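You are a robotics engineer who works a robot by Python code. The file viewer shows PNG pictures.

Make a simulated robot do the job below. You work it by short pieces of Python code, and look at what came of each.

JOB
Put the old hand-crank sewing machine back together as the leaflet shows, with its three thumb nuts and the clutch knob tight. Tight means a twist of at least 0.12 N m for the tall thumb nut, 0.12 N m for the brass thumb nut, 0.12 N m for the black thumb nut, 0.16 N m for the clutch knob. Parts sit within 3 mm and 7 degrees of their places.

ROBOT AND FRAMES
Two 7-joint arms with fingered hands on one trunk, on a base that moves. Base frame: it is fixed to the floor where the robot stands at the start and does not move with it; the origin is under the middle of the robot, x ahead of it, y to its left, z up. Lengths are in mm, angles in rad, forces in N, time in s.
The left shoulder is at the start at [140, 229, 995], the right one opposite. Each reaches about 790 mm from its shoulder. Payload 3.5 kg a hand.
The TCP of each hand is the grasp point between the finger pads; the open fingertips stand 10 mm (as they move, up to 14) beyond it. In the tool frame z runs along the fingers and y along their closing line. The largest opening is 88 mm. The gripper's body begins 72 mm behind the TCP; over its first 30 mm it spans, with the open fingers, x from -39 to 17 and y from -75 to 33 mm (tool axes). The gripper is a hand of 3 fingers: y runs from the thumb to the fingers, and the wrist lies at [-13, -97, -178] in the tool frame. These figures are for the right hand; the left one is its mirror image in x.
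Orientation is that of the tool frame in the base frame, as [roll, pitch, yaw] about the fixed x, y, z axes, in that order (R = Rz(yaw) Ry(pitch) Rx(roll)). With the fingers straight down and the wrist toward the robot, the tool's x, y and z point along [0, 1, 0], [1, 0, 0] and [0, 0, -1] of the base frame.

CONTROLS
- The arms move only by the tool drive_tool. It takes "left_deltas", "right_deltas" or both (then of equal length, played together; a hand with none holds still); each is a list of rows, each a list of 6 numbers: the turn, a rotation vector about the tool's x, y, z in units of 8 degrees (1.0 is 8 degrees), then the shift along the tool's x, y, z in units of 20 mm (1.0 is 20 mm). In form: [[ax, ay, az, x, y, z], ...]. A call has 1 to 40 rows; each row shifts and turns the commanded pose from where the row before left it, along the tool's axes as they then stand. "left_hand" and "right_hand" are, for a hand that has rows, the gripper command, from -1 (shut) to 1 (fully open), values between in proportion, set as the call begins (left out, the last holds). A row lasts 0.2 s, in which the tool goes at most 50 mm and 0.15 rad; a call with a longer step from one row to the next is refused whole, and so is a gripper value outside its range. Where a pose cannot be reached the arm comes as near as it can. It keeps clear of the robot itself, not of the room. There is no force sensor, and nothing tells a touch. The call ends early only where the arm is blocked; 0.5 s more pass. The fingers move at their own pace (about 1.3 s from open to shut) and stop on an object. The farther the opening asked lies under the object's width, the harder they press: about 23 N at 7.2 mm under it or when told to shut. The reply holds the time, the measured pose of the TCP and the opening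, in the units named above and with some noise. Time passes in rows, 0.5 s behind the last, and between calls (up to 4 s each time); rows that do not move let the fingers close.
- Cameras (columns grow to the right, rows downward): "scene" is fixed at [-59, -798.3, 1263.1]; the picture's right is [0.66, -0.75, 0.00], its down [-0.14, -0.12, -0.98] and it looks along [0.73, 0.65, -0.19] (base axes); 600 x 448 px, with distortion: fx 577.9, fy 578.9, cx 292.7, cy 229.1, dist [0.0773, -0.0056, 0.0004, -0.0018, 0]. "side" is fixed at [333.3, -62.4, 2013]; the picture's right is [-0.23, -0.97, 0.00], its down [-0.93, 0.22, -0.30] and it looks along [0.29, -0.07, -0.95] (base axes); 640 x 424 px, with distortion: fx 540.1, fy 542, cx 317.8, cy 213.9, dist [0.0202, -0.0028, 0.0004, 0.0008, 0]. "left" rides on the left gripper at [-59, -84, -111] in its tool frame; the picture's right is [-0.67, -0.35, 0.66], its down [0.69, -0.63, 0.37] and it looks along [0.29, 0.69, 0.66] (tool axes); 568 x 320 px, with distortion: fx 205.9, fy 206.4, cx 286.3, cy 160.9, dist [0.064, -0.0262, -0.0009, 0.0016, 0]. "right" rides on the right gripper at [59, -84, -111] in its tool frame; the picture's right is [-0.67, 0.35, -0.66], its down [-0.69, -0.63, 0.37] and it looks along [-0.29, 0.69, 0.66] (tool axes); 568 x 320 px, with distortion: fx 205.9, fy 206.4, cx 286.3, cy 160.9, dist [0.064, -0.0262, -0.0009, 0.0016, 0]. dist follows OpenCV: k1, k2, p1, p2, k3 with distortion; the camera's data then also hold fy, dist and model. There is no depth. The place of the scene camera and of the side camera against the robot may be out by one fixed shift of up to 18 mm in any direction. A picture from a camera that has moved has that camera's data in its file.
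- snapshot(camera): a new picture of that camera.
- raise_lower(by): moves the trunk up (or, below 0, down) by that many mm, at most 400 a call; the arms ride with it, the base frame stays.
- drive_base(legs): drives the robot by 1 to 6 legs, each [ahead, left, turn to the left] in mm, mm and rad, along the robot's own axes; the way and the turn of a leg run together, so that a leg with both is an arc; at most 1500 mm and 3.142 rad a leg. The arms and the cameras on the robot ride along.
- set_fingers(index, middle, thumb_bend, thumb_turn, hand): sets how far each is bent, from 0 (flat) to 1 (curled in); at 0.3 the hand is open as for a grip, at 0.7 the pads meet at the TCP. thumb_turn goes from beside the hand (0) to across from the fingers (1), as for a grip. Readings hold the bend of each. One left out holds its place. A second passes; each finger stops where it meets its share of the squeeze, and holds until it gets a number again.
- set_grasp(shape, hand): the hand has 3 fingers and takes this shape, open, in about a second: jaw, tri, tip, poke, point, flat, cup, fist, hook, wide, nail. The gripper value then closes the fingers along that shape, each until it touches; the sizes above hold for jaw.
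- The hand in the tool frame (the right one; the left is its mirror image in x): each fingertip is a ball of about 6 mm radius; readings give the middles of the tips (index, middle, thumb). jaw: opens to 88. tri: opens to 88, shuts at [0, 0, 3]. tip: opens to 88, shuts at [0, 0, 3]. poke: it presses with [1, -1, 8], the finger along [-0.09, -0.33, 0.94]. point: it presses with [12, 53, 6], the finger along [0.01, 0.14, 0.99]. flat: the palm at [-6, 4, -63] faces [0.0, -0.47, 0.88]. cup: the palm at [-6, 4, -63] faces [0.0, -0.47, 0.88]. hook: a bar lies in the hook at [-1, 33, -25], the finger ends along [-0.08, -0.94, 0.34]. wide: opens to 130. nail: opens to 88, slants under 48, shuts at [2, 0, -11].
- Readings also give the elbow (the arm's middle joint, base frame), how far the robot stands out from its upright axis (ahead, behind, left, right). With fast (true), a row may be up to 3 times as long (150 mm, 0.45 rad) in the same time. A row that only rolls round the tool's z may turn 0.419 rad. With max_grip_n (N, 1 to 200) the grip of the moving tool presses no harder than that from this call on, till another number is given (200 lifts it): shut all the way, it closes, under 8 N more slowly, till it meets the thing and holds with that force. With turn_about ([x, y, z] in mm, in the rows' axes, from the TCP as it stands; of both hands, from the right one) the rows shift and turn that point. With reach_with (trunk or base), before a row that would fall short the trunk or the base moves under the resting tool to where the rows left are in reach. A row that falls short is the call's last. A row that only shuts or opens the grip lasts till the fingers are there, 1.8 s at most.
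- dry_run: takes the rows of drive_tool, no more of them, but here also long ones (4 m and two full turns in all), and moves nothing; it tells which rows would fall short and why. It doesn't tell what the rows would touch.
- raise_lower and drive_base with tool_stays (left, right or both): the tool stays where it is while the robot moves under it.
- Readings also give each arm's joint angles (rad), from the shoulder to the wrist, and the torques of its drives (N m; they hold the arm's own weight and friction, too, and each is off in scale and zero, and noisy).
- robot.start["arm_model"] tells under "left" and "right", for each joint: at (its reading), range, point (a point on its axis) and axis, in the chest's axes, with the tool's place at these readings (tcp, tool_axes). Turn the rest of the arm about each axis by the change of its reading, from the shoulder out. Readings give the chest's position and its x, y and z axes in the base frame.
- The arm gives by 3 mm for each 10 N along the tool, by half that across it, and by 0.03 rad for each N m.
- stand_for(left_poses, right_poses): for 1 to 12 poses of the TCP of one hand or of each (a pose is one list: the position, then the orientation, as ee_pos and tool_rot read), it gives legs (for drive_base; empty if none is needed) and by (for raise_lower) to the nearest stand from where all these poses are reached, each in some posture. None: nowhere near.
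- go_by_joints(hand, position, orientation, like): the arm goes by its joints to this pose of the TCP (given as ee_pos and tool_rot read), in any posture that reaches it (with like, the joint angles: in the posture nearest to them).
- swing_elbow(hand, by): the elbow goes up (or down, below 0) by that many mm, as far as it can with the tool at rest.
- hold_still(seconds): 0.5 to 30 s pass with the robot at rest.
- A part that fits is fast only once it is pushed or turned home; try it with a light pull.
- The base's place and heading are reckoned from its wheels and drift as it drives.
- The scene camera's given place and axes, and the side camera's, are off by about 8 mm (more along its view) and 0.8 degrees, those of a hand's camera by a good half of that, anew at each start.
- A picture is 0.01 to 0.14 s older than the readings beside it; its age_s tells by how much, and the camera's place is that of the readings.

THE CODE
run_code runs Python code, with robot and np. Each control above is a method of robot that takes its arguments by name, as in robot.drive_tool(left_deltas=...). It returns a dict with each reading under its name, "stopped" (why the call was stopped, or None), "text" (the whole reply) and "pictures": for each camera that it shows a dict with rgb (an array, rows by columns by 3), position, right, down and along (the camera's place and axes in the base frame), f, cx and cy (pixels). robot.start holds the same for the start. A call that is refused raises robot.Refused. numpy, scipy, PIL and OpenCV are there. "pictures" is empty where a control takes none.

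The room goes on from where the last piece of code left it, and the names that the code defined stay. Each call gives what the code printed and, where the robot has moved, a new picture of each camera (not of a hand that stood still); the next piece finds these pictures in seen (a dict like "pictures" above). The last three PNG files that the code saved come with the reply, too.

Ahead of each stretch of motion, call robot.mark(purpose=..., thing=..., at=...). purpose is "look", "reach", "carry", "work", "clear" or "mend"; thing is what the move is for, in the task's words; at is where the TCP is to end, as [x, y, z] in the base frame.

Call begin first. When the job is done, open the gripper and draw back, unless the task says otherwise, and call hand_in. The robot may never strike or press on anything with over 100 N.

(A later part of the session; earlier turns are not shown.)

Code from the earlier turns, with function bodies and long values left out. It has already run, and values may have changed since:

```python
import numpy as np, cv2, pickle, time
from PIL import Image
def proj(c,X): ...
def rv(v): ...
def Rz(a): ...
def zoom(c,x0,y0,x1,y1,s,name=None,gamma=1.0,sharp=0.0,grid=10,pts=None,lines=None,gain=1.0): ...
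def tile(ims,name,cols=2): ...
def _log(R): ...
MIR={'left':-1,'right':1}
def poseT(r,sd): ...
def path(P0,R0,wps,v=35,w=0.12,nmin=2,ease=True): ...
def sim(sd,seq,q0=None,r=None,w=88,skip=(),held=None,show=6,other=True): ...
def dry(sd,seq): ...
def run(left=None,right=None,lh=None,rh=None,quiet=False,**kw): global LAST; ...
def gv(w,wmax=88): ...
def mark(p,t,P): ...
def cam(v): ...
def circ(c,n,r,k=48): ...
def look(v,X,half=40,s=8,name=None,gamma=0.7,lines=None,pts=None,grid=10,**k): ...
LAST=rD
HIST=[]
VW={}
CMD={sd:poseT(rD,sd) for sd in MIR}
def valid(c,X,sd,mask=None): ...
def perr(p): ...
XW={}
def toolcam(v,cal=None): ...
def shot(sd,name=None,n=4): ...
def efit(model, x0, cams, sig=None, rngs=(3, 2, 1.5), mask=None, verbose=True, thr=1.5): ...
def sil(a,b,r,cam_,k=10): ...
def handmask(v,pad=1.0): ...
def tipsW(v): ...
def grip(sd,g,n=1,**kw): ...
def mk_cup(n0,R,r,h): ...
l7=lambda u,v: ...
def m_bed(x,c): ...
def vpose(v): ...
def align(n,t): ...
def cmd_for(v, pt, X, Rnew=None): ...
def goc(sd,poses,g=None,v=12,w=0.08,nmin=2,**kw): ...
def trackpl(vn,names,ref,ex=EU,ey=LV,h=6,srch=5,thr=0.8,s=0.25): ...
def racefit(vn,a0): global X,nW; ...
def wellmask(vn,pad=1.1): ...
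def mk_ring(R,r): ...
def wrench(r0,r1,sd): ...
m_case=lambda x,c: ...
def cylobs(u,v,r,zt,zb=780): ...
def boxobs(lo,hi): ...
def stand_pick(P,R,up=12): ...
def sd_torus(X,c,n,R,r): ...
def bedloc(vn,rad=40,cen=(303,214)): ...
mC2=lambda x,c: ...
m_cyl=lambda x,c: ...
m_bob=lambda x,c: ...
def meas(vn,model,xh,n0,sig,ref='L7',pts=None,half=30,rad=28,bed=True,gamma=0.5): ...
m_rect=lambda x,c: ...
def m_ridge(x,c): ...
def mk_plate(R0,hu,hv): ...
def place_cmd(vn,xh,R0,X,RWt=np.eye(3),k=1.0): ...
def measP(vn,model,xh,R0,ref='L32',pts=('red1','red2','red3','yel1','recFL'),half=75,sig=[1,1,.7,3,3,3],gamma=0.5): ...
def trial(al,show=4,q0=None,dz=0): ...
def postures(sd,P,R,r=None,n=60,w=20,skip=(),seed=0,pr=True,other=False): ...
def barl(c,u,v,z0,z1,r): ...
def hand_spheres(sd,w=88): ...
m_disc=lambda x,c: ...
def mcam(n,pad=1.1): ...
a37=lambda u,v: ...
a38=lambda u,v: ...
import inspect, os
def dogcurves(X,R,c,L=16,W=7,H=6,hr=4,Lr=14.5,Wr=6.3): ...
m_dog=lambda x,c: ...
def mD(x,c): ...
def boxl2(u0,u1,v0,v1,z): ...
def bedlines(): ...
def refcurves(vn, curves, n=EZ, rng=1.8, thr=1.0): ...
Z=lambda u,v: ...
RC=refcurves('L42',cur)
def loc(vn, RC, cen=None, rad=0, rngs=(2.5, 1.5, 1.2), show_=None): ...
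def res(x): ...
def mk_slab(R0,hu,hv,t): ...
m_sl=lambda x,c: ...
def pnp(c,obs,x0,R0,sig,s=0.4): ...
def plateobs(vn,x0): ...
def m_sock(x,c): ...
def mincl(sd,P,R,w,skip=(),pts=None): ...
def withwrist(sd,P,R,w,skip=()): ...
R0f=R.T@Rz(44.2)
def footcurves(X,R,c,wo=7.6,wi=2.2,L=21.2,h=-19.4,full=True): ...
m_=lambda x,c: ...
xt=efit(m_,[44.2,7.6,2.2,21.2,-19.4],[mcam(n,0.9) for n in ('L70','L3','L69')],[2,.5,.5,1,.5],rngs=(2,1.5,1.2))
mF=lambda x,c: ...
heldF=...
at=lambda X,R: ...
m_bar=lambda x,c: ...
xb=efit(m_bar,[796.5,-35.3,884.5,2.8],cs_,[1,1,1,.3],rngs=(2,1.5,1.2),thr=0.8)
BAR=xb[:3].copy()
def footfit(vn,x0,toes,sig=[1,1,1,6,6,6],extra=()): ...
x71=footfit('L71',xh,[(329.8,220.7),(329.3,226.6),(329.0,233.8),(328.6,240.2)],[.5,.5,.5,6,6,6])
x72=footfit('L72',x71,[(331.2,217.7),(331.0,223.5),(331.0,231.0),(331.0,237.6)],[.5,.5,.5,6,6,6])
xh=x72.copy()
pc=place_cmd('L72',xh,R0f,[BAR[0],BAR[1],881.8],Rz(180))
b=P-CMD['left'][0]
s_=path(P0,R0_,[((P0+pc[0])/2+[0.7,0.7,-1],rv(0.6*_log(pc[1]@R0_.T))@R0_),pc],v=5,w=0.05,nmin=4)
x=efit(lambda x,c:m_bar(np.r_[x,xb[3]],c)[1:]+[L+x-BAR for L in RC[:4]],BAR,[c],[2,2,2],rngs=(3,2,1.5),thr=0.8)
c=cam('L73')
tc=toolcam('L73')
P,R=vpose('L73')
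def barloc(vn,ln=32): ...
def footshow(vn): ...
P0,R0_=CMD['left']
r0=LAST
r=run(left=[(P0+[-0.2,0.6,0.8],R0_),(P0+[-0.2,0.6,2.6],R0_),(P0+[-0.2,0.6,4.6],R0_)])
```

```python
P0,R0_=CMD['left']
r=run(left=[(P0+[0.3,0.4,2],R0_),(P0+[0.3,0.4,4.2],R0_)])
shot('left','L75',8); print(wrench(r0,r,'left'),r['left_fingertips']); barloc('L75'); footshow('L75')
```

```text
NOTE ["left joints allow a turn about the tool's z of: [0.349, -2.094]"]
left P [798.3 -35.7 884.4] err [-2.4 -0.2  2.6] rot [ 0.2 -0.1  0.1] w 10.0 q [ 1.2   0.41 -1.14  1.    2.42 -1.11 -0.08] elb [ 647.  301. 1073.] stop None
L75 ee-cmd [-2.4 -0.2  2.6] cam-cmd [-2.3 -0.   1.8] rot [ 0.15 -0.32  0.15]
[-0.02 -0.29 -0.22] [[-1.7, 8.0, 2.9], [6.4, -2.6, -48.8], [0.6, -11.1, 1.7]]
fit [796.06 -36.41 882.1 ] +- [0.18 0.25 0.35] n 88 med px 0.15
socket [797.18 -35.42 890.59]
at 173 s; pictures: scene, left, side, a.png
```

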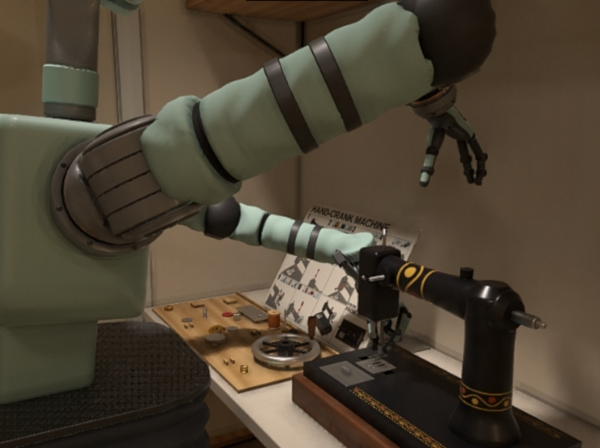

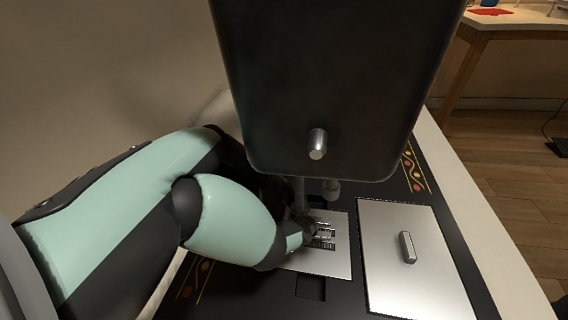

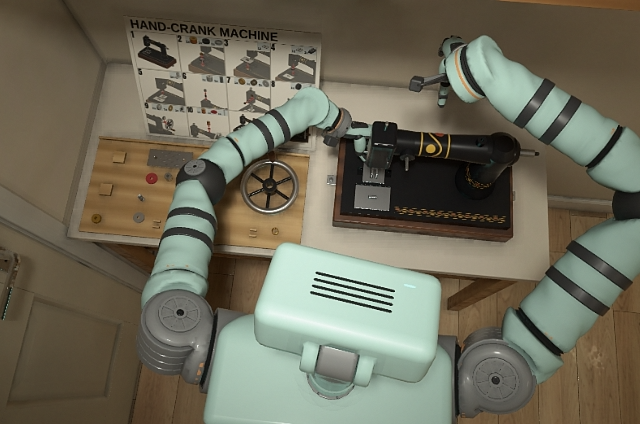

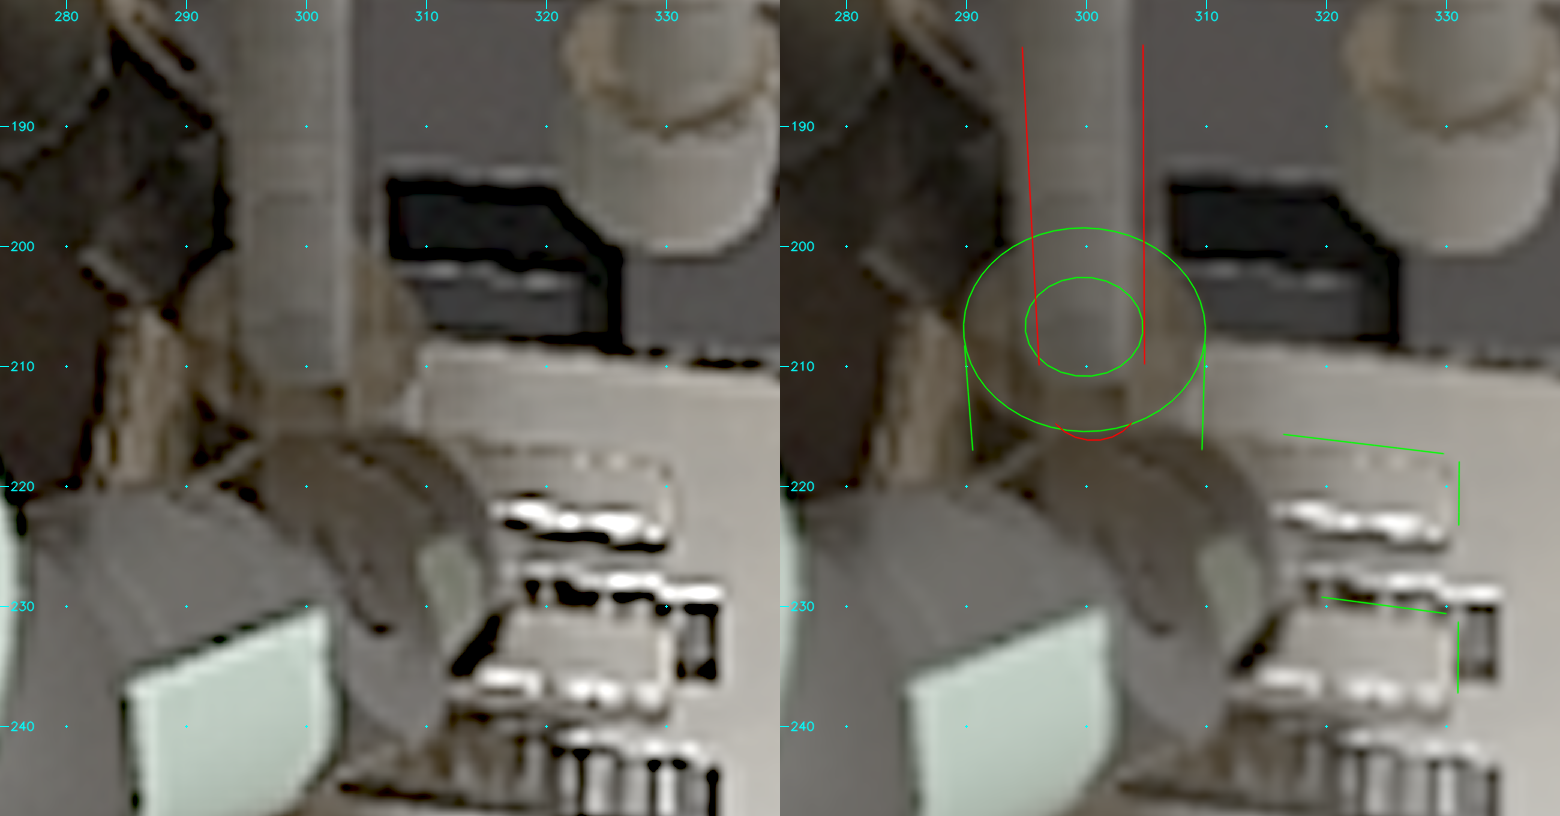

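```python
rf=LAST
for i in range(3):
    P0,R0_=CMD['left']
    r=run(left=[(P0+[0,0,2],R0_),(P0+[0,0,4],R0_)],quiet=True,**({'max_grip_n':20,'lh':-1} if i==0 else {}))
    F=wrench(rf,r,'left'); print(i,F,poseT(r,'left')[0].round(1),(poseT(r,'left')[0]-CMD['left'][0]).round(1),r['left_fingertips'])
    if F[2]<-3.5 or np.linalg.norm(F)>6: break
shot('left','L76',8); barloc('L76'); footshow('L76')
```

```text
NOTE ["left joints allow a turn about the tool's z of: [0.349, -2.094]"]
0 [ 0.07 -1.08 -2.61] [798.5 -34.3 887.9] [-2.3  1.2  2.1] [[-1.7, 8.0, 2.9], [6.4, -2.6, -48.8], [0.5, -9.9, 0.6]]
NOTE ["left joints allow a turn about the tool's z of: [0.524, -2.094]"]
1 [-0.42  0.26 -6.48] [797.5 -35.5 889.9] [-3.3  0.1  0.1] [[-1.7, 8.0, 2.9], [6.4, -2.6, -48.8], [0.5, -9.9, 0.6]]
L76 ee-cmd [-3.3  0.1  0.1] cam-cmd [-4.1  0.6  0.5] rot [ 0.19 -0.07  0.15]
fit [795.95 -35.35 884.  ] +- [0.16 0.32 0.32] n 83 med px 0.17
socket [795.97 -36.08 894.79]
at 175 s; pictures: scene, left, side, a.png
```

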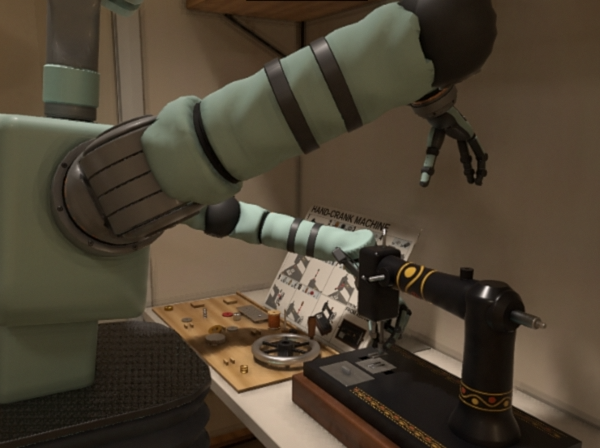

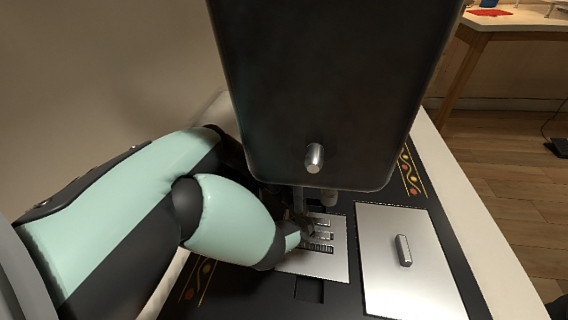

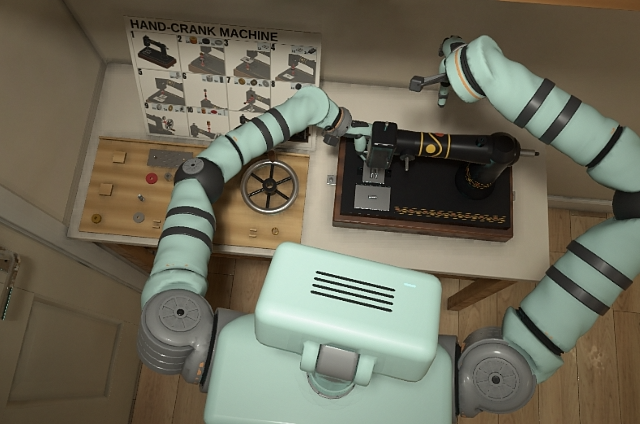

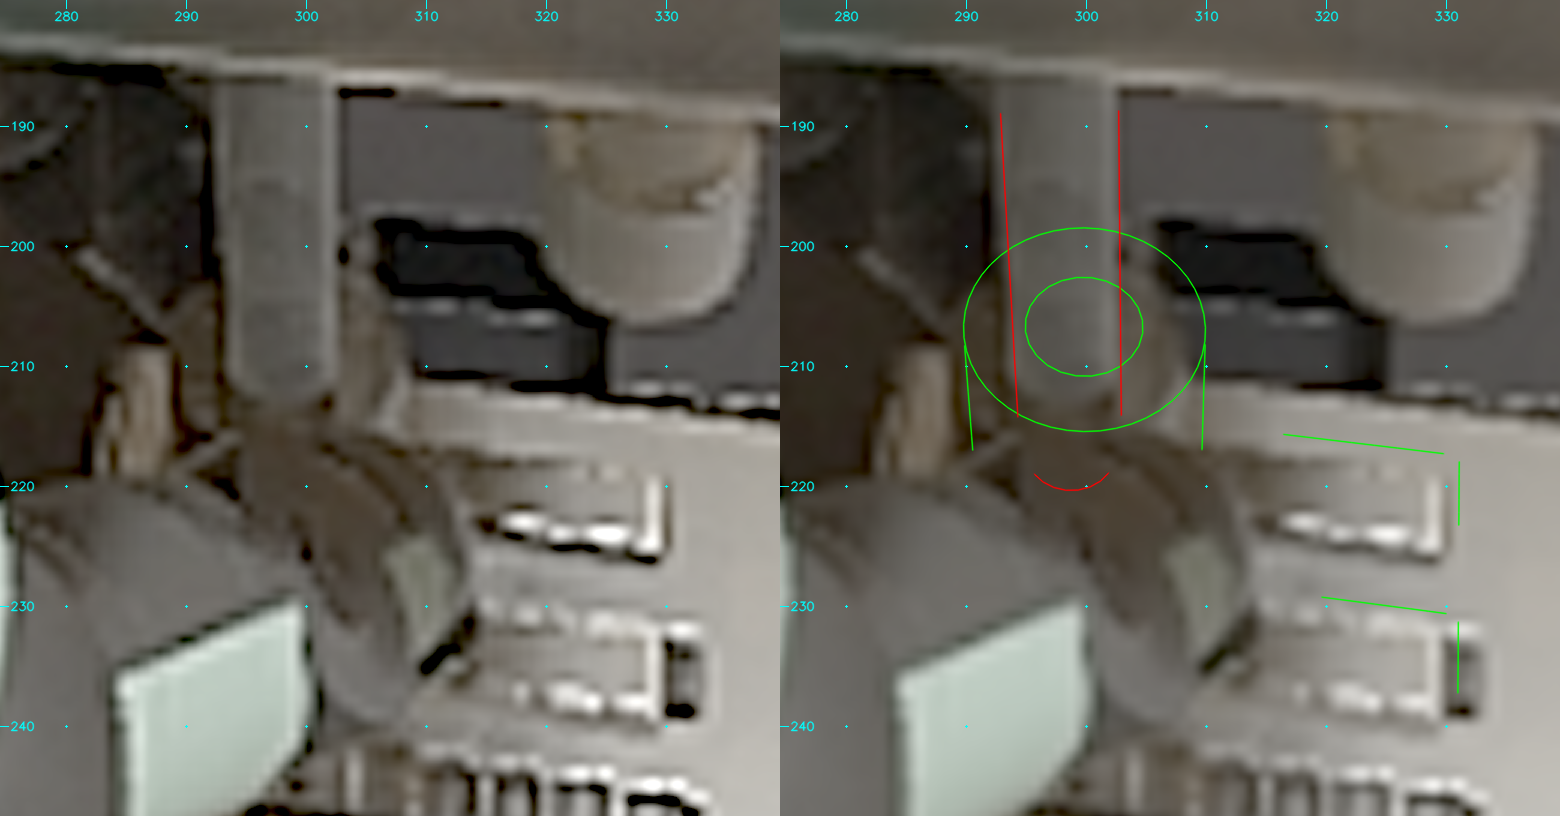

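```python
for i in range(2):
    P0,R0_=CMD['left']
    r=run(left=[(P0+[0.2,0,1.3],R0_),(P0+[0.3,0,2.6],R0_)],quiet=True)
    F=wrench(rf,r,'left'); print(i,F,poseT(r,'left')[0].round(1),(poseT(r,'left')[0]-CMD['left'][0]).round(1),r['left_fingertips'])
    if F[2]<-14: break
shot('left','L77',8); barloc('L77'); footshow('L77')
```

```text
NOTE ["left joints allow a turn about the tool's z of: [0.524, -2.094]"]
0 [ -1.24  -0.09 -10.18] [797.8 -35.7 892.1] [-3.3 -0.2 -0.3] [[-1.7, 8.0, 2.9], [6.4, -2.6, -48.8], [2.0, -10.1, 1.6]]
NOTE ["left joints allow a turn about the tool's z of: [0.524, -2.094]"]
1 [-0.39  1.26 -1.02] [798.8 -35.3 899.1] [-2.6  0.3  4.1] [[-1.3, 3.6, 1.9], [6.4, -2.6, -48.8], [-0.3, -7.2, 1.3]]
L77 ee-cmd [-2.6  0.3  4.1] cam-cmd [-4.7  1.5  3.7] rot [-0.13 -0.22  0.08]
fit [795.09 -35.23 882.09] +- [0.2  0.42 0.5 ] n 73 med px 0.08
socket [797.49 -35.57 905.51]
at 176 s; pictures: scene, left, side, a.png
```

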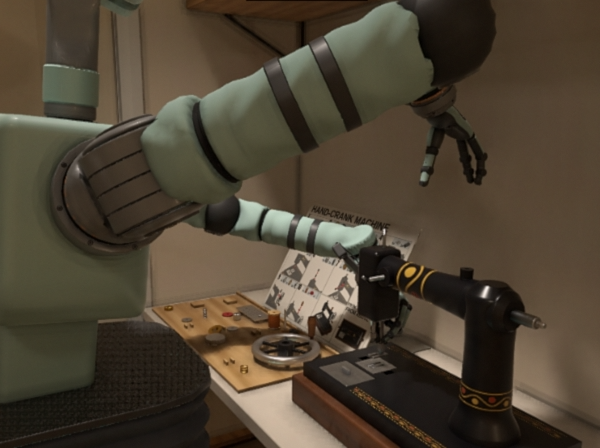

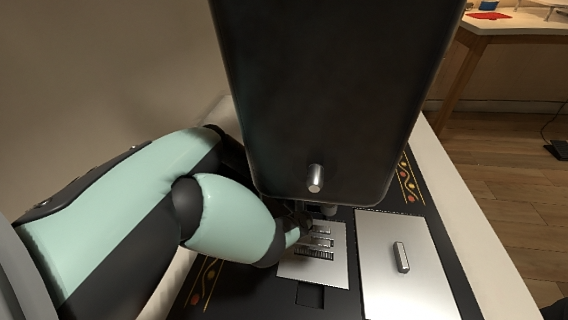

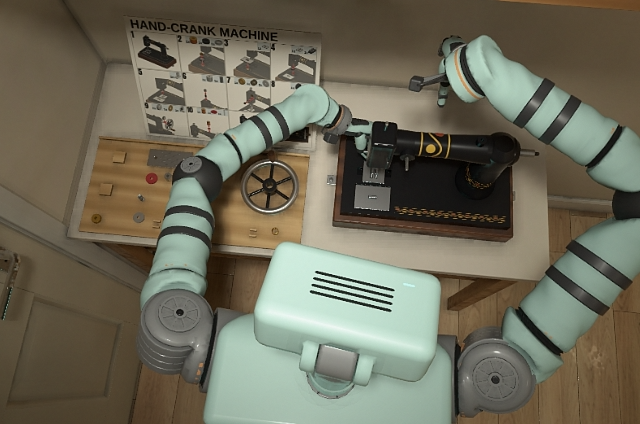

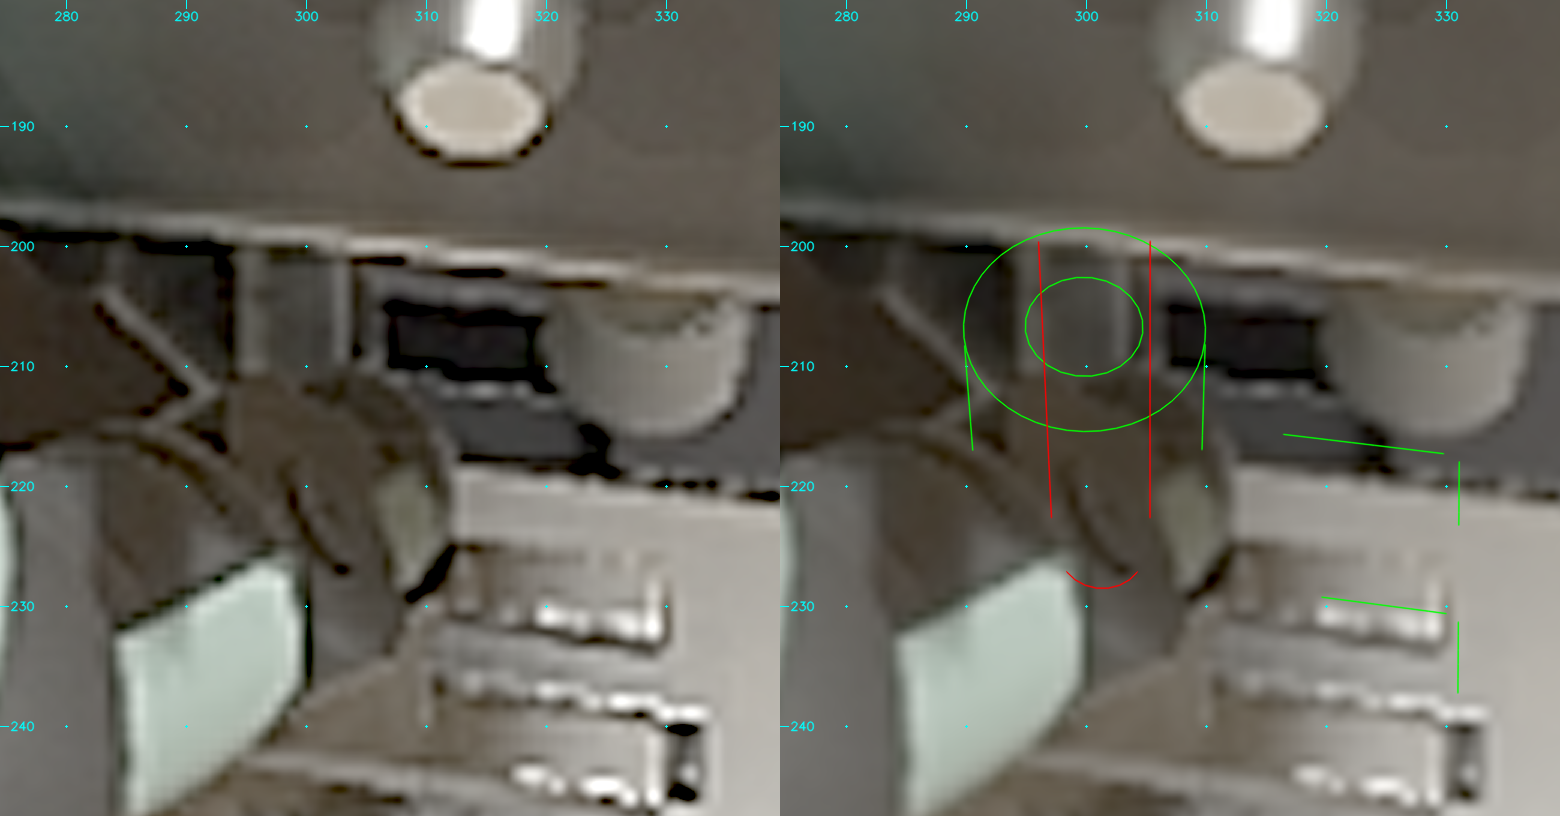

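```python
ims=[]
for n in ['L3','L15','L16','L69','L70','L71']:
    c=cam(n); d=c['position']-XW['sock']; print(n,np.degrees(np.arccos(d[2]/np.linalg.norm(d))).round(),end='; ')
    p=proj(c,XW['sock']); im=zoom(c,p[0]-9,p[1]-9,p[0]+9,p[1]+9,30,None,1.0,grid=0).astype(float); m=im[200:340,200:340]; lo,hi=np.percentile(m,1)-8,np.percentile(m,99)+15
    ims.append(np.clip((im-lo)/(hi-lo)*255,0,255).astype(np.uint8))
tile(ims,'a.png',3)
best=[n for n in VW if VW[n]['sd'] in MIR and valid(cam(n),np.array([[900,260,848.]]),None).all()]
print([(n,round(np.linalg.norm(cam(n)['position']-[900,260,848]))) for n in best])
shot('scene','C5',24); look(cam('C5'),[790,-35,885],28,16,'b.png',0.5);
```

```text
L3 33.0; L15 41.0; L16 45.0; L69 29.0; L70 33.0; L71 33.0; [('L0', 757), ('R0', 649), ('L1', 528), ('R1', 582), ('L2', 494), ('LA', 252), ('LB', 290), ('L4', 386), ('L5', 384), ('L6', 387), ('L15', 257), ('L16', 252), ('L23', 369), ('L24', 372), ('L32', 451), ('L33', 452), ('L34', 451), ('L35', 452), ('L36', 460)]
at 176 s; pictures: a.png, b.png
```

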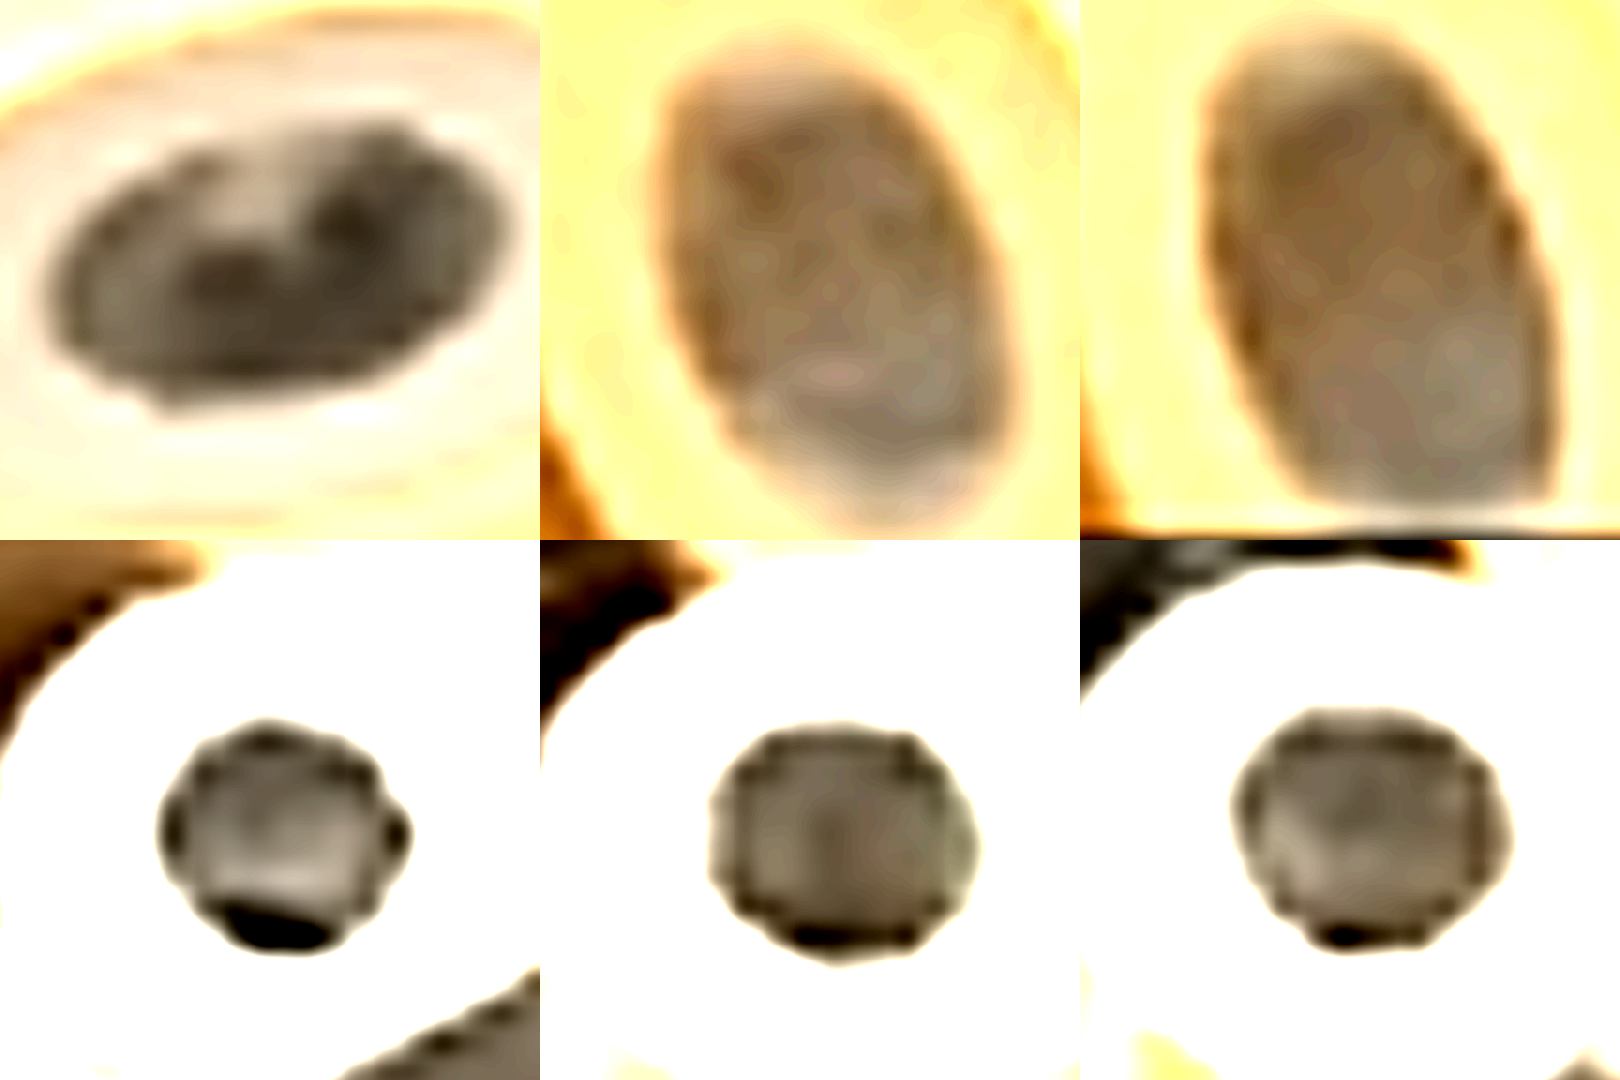

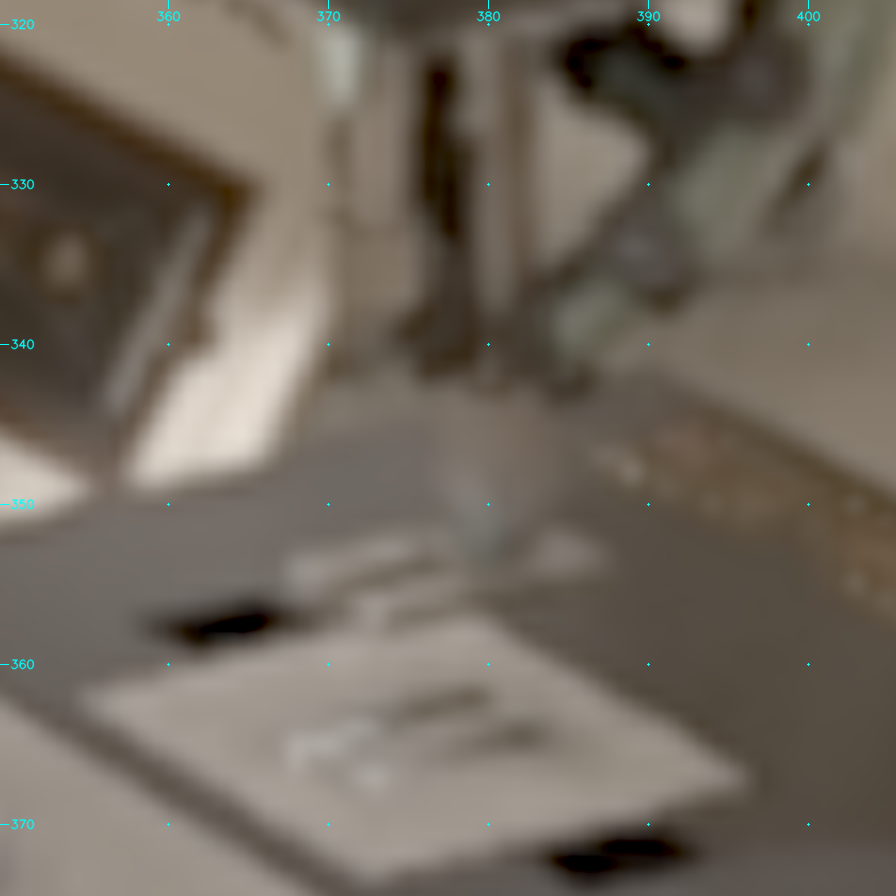

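```python
P0,R0_=CMD['left']
r=run(left=[(P0+[-0.3,0,-0.3],R0_)],lh=gv(23),quiet=True)
r=run(left=[(P0+[-0.3,0,-6],R0_),(P0+[-0.3,0,-11.5],R0_)]); print(r['left_fingertips'])
r=grip('left',-1,3,max_grip_n=12); r1=r; print(wrench(rf,r,'left'))
shot('left','L78',6)
P0,R0_=CMD['left']
r=run(left=[(P0+[0,0,-1.3],R0_),(P0+[0,0,-2.6],R0_)]); print('pull',wrench(r1,r,'left'))
shot('left','L79',6)
Image.fromarray(np.hstack([zoom(cam(n),275,180,340,248,9,None,0.5,sharp=1) for n in ('L76','L78','L79')])).save('a.png')
```

```text
NOTE ["left joints allow a turn about the tool's z of: [0.524, -2.094]"]
NOTE ["left joints allow a turn about the tool's z of: [0.349, -2.094]"]
left P [798.1 -34.8 886.4] err [-3.   0.8  2.9] rot [ 0.1 -0.2  0.1] w 24.7 q [ 1.2   0.41 -1.14  1.    2.42 -1.12 -0.08] elb [ 648.  300. 1073.] stop None
[[0.1, 16.7, 2.9], [8.4, -2.9, -40.1], [-0.5, -18.4, 1.6]]
NOTE ["left joints allow a turn about the tool's z of: [0.349, -2.094]"]
left P [796.9 -36.8 885.7] err [-4.2 -1.2  2.2] rot [ 0.1 -0.1  0. ] w 2.3 q [ 1.2   0.4  -1.14  1.    2.42 -1.12 -0.08] elb [ 644.  302. 1073.] stop None
tips [[-1.7, 3.0, 3.2], [7.2, -3.4, -47.0], [0.4, -6.4, 2.9]] [0.71, 0.99, 0.68, 1.0]
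[-4.1  -2.4  -0.52]
L78 ee-cmd [-4.2 -1.2  2.2] cam-cmd [-5.  -0.9  1. ] rot [-0.    0.    0.04]
NOTE ["left joints allow a turn about the tool's z of: [0.349, -2.094]"]
left P [796.8 -36.9 885.3] err [-4.3 -1.3  4.4] rot [-0.1 -0.2  0.2] w 2.1 q [ 1.2   0.4  -1.14  1.    2.42 -1.12 -0.08] elb [ 641.  298. 1073.] stop None
pull [ 0.91 -0.14  5.26]
L79 ee-cmd [-4.3 -1.3  4.4] cam-cmd [-4.8 -1.4  2.6] rot [-0.02 -0.17  0.02]
at 181 s; pictures: scene, left, side, a.png
```

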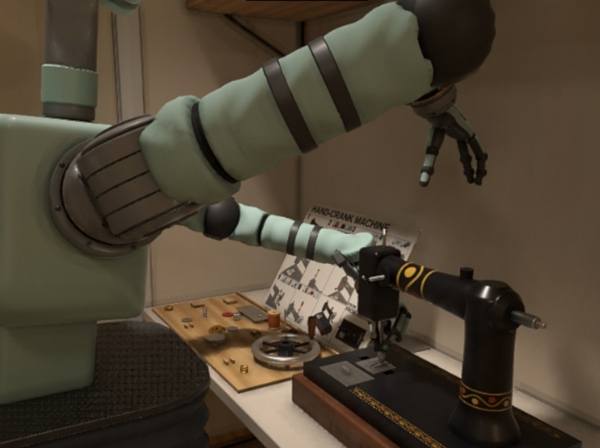

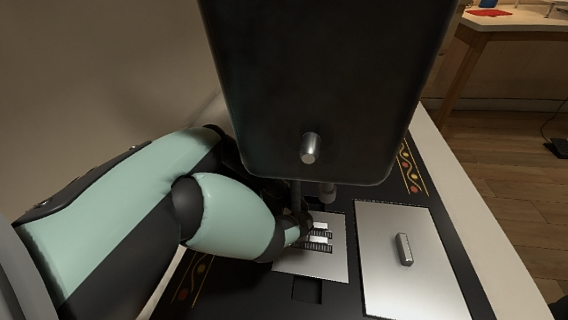

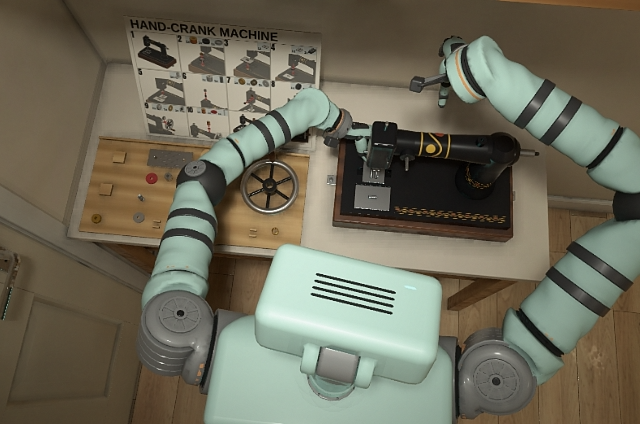

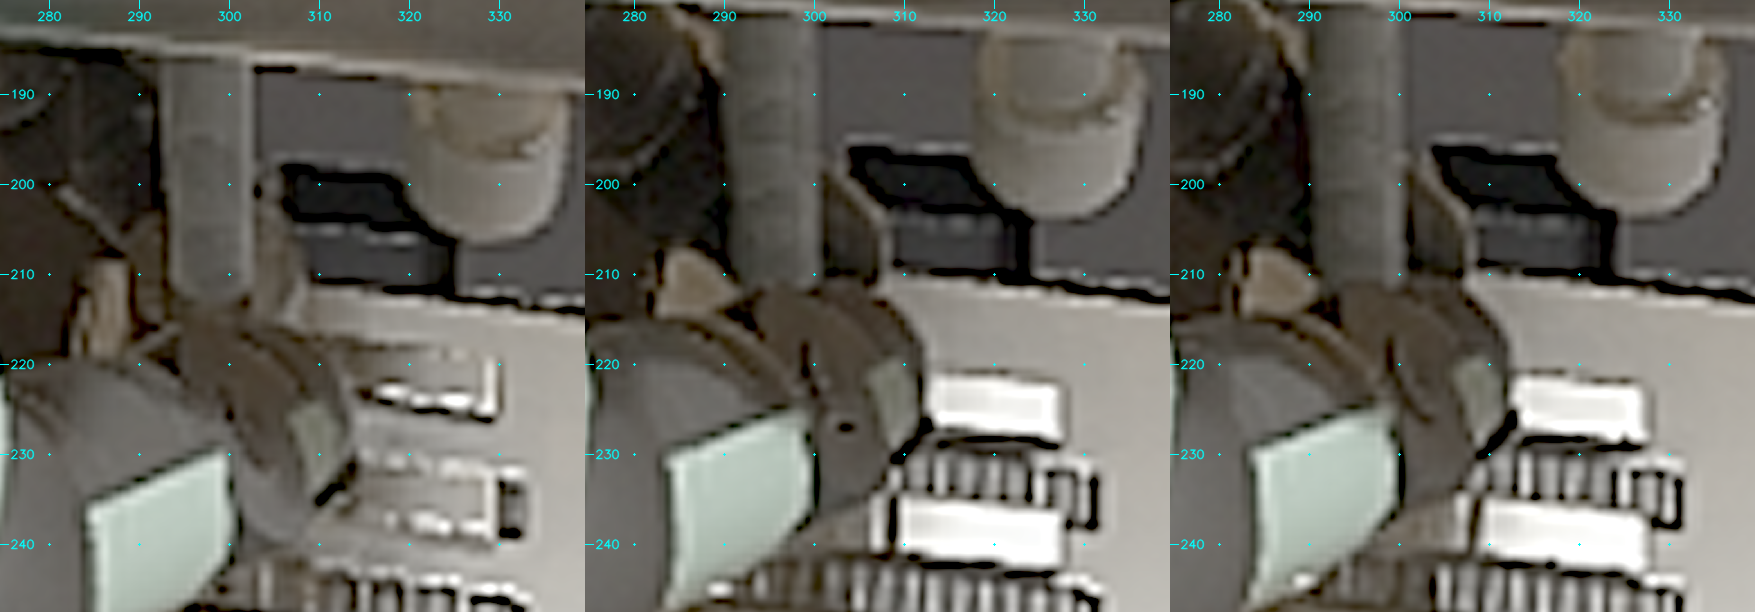

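```python
shot('scene','C6',24)
barloc('L79'); c=cam('L79')
Image.fromarray(np.hstack([look(cam(n),[790,-35,885],26,16,None,0.5) for n in ('C5','C6')])).save('a.png')
obs=[((21.28,b,-19.79),t) for b,t in zip((7.68,2.63,-2.63,-7.68),[(327.2,222.2),(327.4,228.3),(327.6,236.0),(327.8,242.2)])]+[((9,-2.63,-19.79),(309.5,234.5)),((9,-7.68,-19.79),(309.0,240.5))]
x=pnp(c,obs,[796.8,-35.3,885,0,0,0],Rz(180),[.3,.3,20,1,1,10])
x=pnp(c,obs,[796.8,-35.3,877,0,0,0],Rz(180),[5,5,.2,1,1,10])
print(tipsW('L79'))
```

```text
fit [796.46 -35.86 882.48] +- [0.27 0.43 0.5 ] n 79 med px 0.14
pnp [796.93 -35.28 885.98   0.17  -0.27   2.09] +- [0.25 0.29 0.99 0.98 0.73 1.  ] rms px 0.32
pnp [796.82 -39.7  877.03  -0.44   0.63   2.33] +- [0.49 0.51 0.2  1.11 1.23 1.24] rms px 0.58
[[795.45 -40.72 884.64]
 [826.89 -14.86 918.16]
 [792.29 -31.72 883.25]]
at 181 s; pictures: a.png
```

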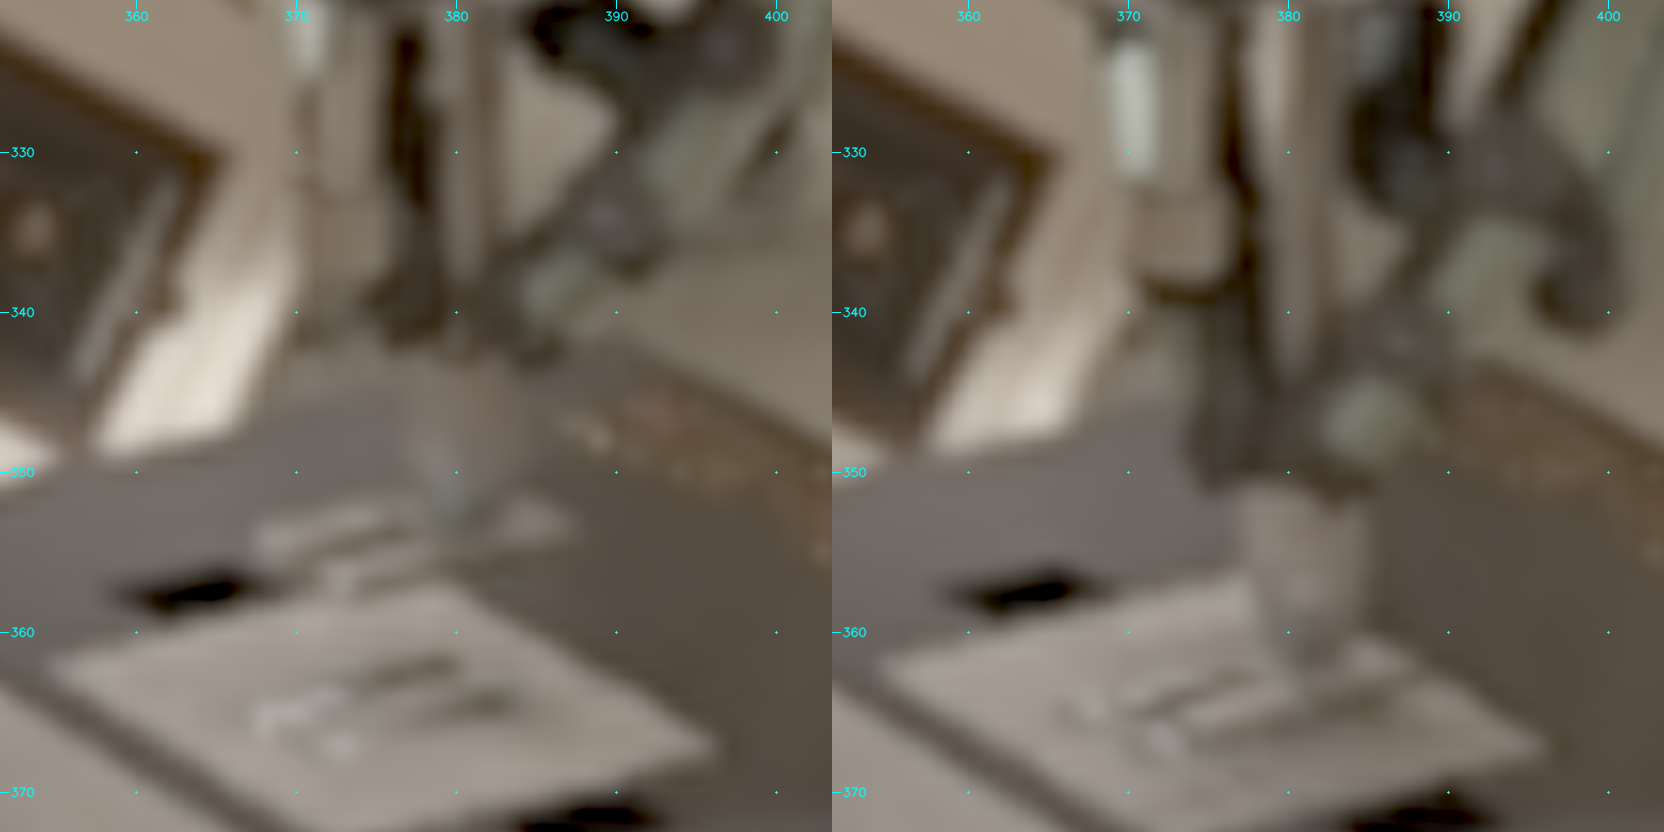

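```python
fs=sorted(os.listdir('pics'),key=lambda f:os.path.getmtime('pics/'+f)); print(len(fs),fs[-12:])
for h in HIST[-9:]: print(h['clock'],h['left_width'],poseT(h,'left')[0].round(1),wrench(rf,h,'left'),h['left_fingertips'])
```

```text
2042 ['605_left.json', '019_scene.png', '792_left.png', '120_left.json', '012_scene.json', '092_scene.json', '871_left.png', '877_scene.json', '445_scene.png', '840_scene.png', '588_left.json', '501_left.png']
173.3 10.0 [798.3 -35.7 884.4] [-0. -0. -0.] [[-1.7, 8.0, 2.9], [6.4, -2.6, -48.8], [0.6, -11.1, 1.7]]
174.0 8.8 [798.5 -34.3 887.9] [ 0.07 -1.08 -2.61] [[-1.7, 8.0, 2.9], [6.4, -2.6, -48.8], [0.5, -9.9, 0.6]]
174.6 8.2 [797.5 -35.5 889.9] [-0.42  0.26 -6.48] [[-1.7, 8.0, 2.9], [6.4, -2.6, -48.8], [0.5, -9.9, 0.6]]
175.3 8.2 [797.8 -35.7 892.1] [ -1.24  -0.09 -10.18] [[-1.7, 8.0, 2.9], [6.4, -2.6, -48.8], [2.0, -10.1, 1.6]]
176.2 8.0 [798.8 -35.3 899.1] [-0.39  1.26 -1.02] [[-1.3, 3.6, 1.9], [6.4, -2.6, -48.8], [-0.3, -7.2, 1.3]]
177.7 23.7 [798.8 -36.3 896.8] [ 0.08 -0.27 -0.22] [[0.1, 16.7, 2.9], [7.9, -3.4, -41.3], [-0.5, -18.4, 1.6]]
178.5 24.7 [798.1 -34.8 886.4] [0.27 0.52 0.78] [[0.1, 16.7, 2.9], [8.4, -2.9, -40.1], [-0.5, -18.4, 1.6]]
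180.8 2.3 [796.9 -36.8 885.7] [-4.1  -2.4  -0.52] [[-1.7, 3.0, 3.2], [7.2, -3.4, -47.0], [0.4, -6.4, 2.9]]
181.4 2.1 [796.8 -36.9 885.3] [-3.19 -2.54  4.74] [[-1.7, 3.0, 3.2], [6.3, -2.8, -48.6], [0.4, -6.4, 2.9]]
at 181 s; pictures: none, as the robot has not moved
```

```python
fs=sorted([f for f in os.listdir('pics') if f.endswith('.png')],key=lambda f:(int(f.split('_')[0]),f))
runs=[]
for f in fs[-130:]: runs.append(f[:-4])
print(runs)
```

```text
['776_left', '777_left', '778_left', '778_right', '778_scene', '778_side', '781_left', '782_left', '783_left', '784_left', '785_left', '786_left', '787_left', '788_left', '789_left', '789_right', '789_scene', '789_side', '791_left', '792_left', '793_left', '794_left', '795_left', '796_left', '797_left', '798_left', '799_left', '799_right', '799_scene', '799_side', '801_left', '802_left', '803_left', '804_left', '805_left', '806_left', '807_left', '808_left', '809_left', '809_right', '809_scene', '809_side', '812_left', '813_left', '814_left', '815_left', '816_left', '817_left', '818_left', '819_left', '820_left', '820_right', '820_scene', '820_side', '823_left', '824_left', '825_left', '826_left', '827_left', '828_left', '829_left', '830_left', '831_left', '831_right', '831_scene', '831_side', '832_scene', '833_scene', '834_scene', '835_scene', '836_scene', '837_scene', '838_scene', '839_scene', '840_scene', '841_scene', '842_scene', '843_scene', '844_scene', '845_scene', '846_scene', '847_scene', '848_scene', '849_scene', '850_scene', '851_scene', '852_scene', '853_scene', '854_scene', '855_scene', '859_left', '860_left', '861_left', '862_left', '863_left', '864_left', '866_left', '867_left', '868_left', '869_left', '870_left', '871_left', '872_left', '872_right', '872_scene', '872_side', '873_scene', '874_scene', '875_scene',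 '876_scene', '877_scene', '878_scene', '879_scene', '880_scene', '881_scene', '882_scene', '883_scene', '884_scene', '885_scene', '886_scene', '887_scene', '888_scene', '889_scene', '890_scene', '891_scene', '892_scene', '893_scene', '894_scene', '895_scene', '896_scene']
at 181 s; pictures: none, as the robot has not moved
```

```python
mark('mend','presser foot',[799,-37,868])
P0,R0_=CMD['left']
r=run(left=[(P0+[1.0,0,2.5],R0_)],lh=gv(24))
shot('left','L80',8); barloc('L80'); c=cam('L80'); c['len']=32
print(tipsW('L80'))
L=footcurves(np.array([796.8,-38,877]),Rz(182),c,*xt[1:])
Image.fromarray(np.hstack([zoom(c,275,185,340,255,12,None,0.5,sharp=1),zoom(c,275,185,340,255,12,None,0.5,lines=[proj(c,l) for l in L])])).save('a.png')
```

```text
NOTE ["left joints allow a turn about the tool's z of: [0.349, -2.094]"]
left P [798.9 -35.4 885.3] err [-3.2  0.1  1.9] rot [ 0.1 -0.2  0.2] w 9.1 q [ 1.2   0.4  -1.13  0.99  2.42 -1.12 -0.08] elb [ 644.  297. 1074.] stop None
L80 ee-cmd [-3.2  0.1  1.9] cam-cmd [-4.   1.2  2.2] rot [-0.   -0.11  0.07]
fit [795.66 -35.46 883.21] +- [0.13 0.3  0.28] n 89 med px 0.15
[[800.76 -42.79 885.48]
 [829.63 -13.23 918.42]
 [793.93 -26.78 884.15]]
at 182 s; pictures: scene, left, side, a.png
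```

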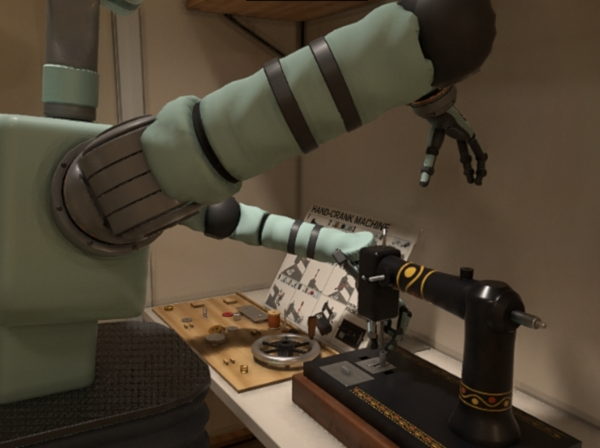

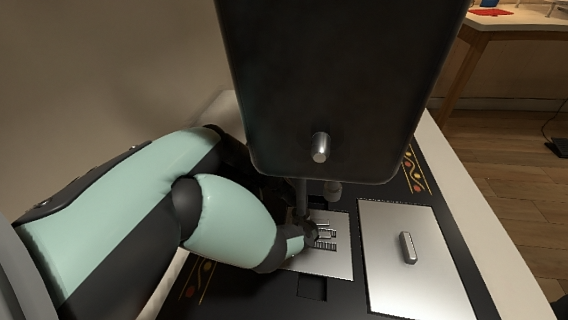

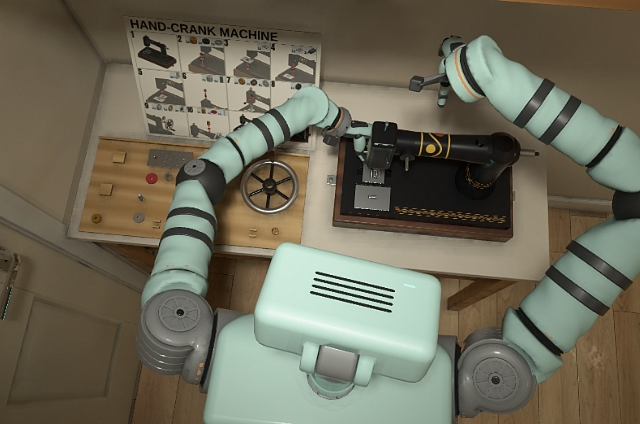

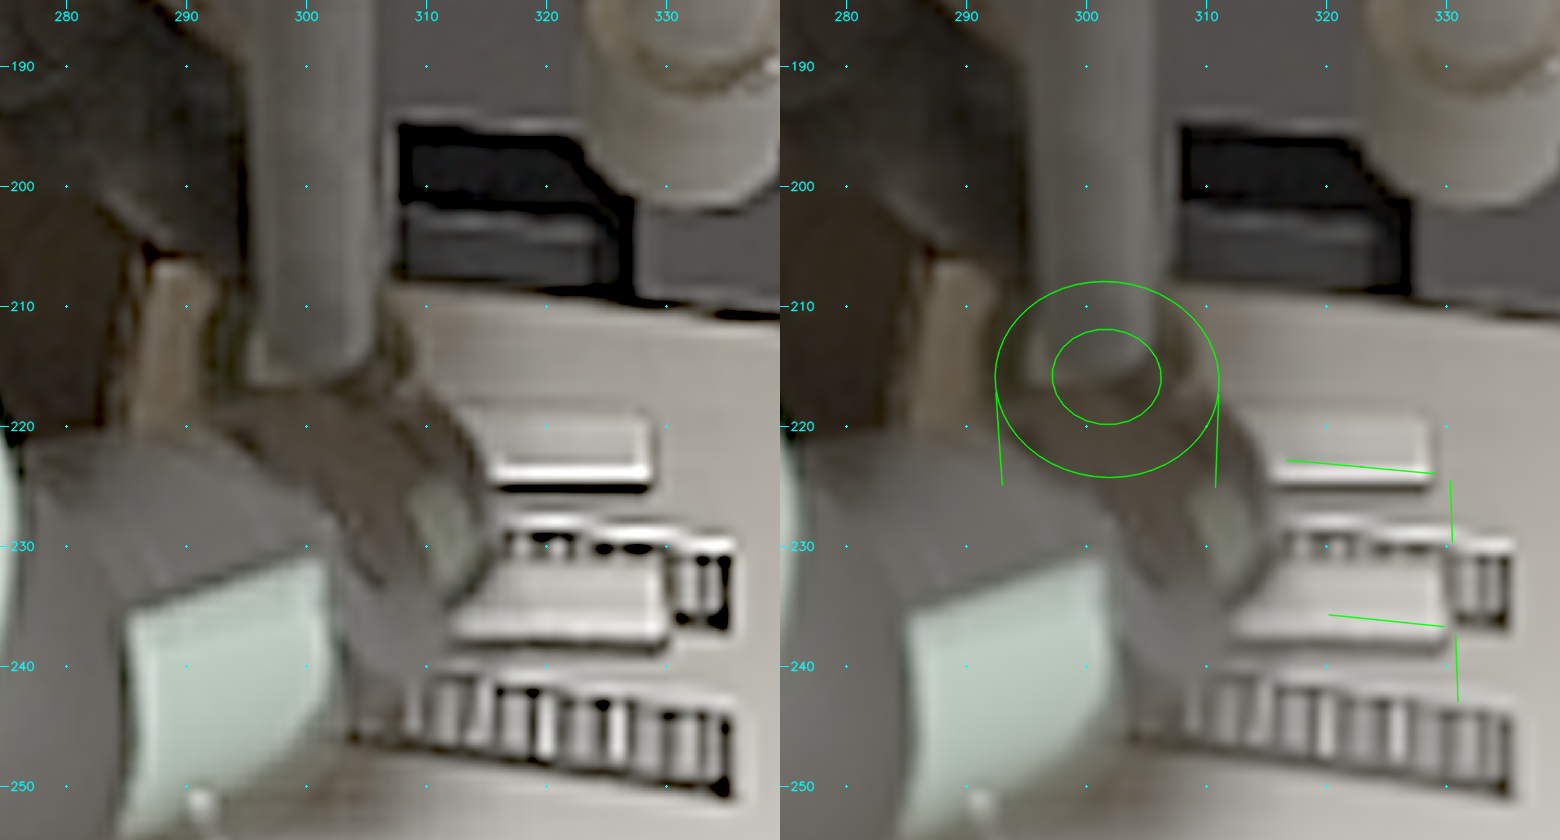

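```python
r=grip('left',gv(24),1)
shot('left','L81',8); barloc('L81'); c=cam('L81'); c['len']=32
print(tipsW('L81')); shot('scene','C7',24)
Image.fromarray(np.hstack([zoom(c,275,185,340,255,12,None,0.5,sharp=1),look(cam('C7'),[790,-35,875],26,840/52,None,0.5)[:840]])).save('a.png')
```

```text
NOTE ["left joints allow a turn about the tool's z of: [0.349, -2.094]"]
left P [798.9 -35.2 885.6] err [-3.2  0.3  2.2] rot [ 0.1 -0.2  0.2] w 23.5 q [ 1.2   0.41 -1.13  1.    2.42 -1.12 -0.08] elb [ 644.  299. 1075.] stop None
tips [[-0.4, 18.3, 2.8], [6.8, -3.9, -40.9], [-0.2, -18.4, 2.7]] [0.58, 0.94, 0.61, 1.0]
L81 ee-cmd [-3.2  0.3  2.2] cam-cmd [-4.2  1.   2.3] rot [ 0.   -0.11  0.06]
fit [795.59 -35.63 883.11] +- [0.22 0.37 0.41] n 90 med px 0.27
[[806.93 -51.51 885.03]
 [825.09 -14.56 912.58]
 [788.71 -19.66 884.11]]
at 183 s; pictures: scene, left, side, a.png
```

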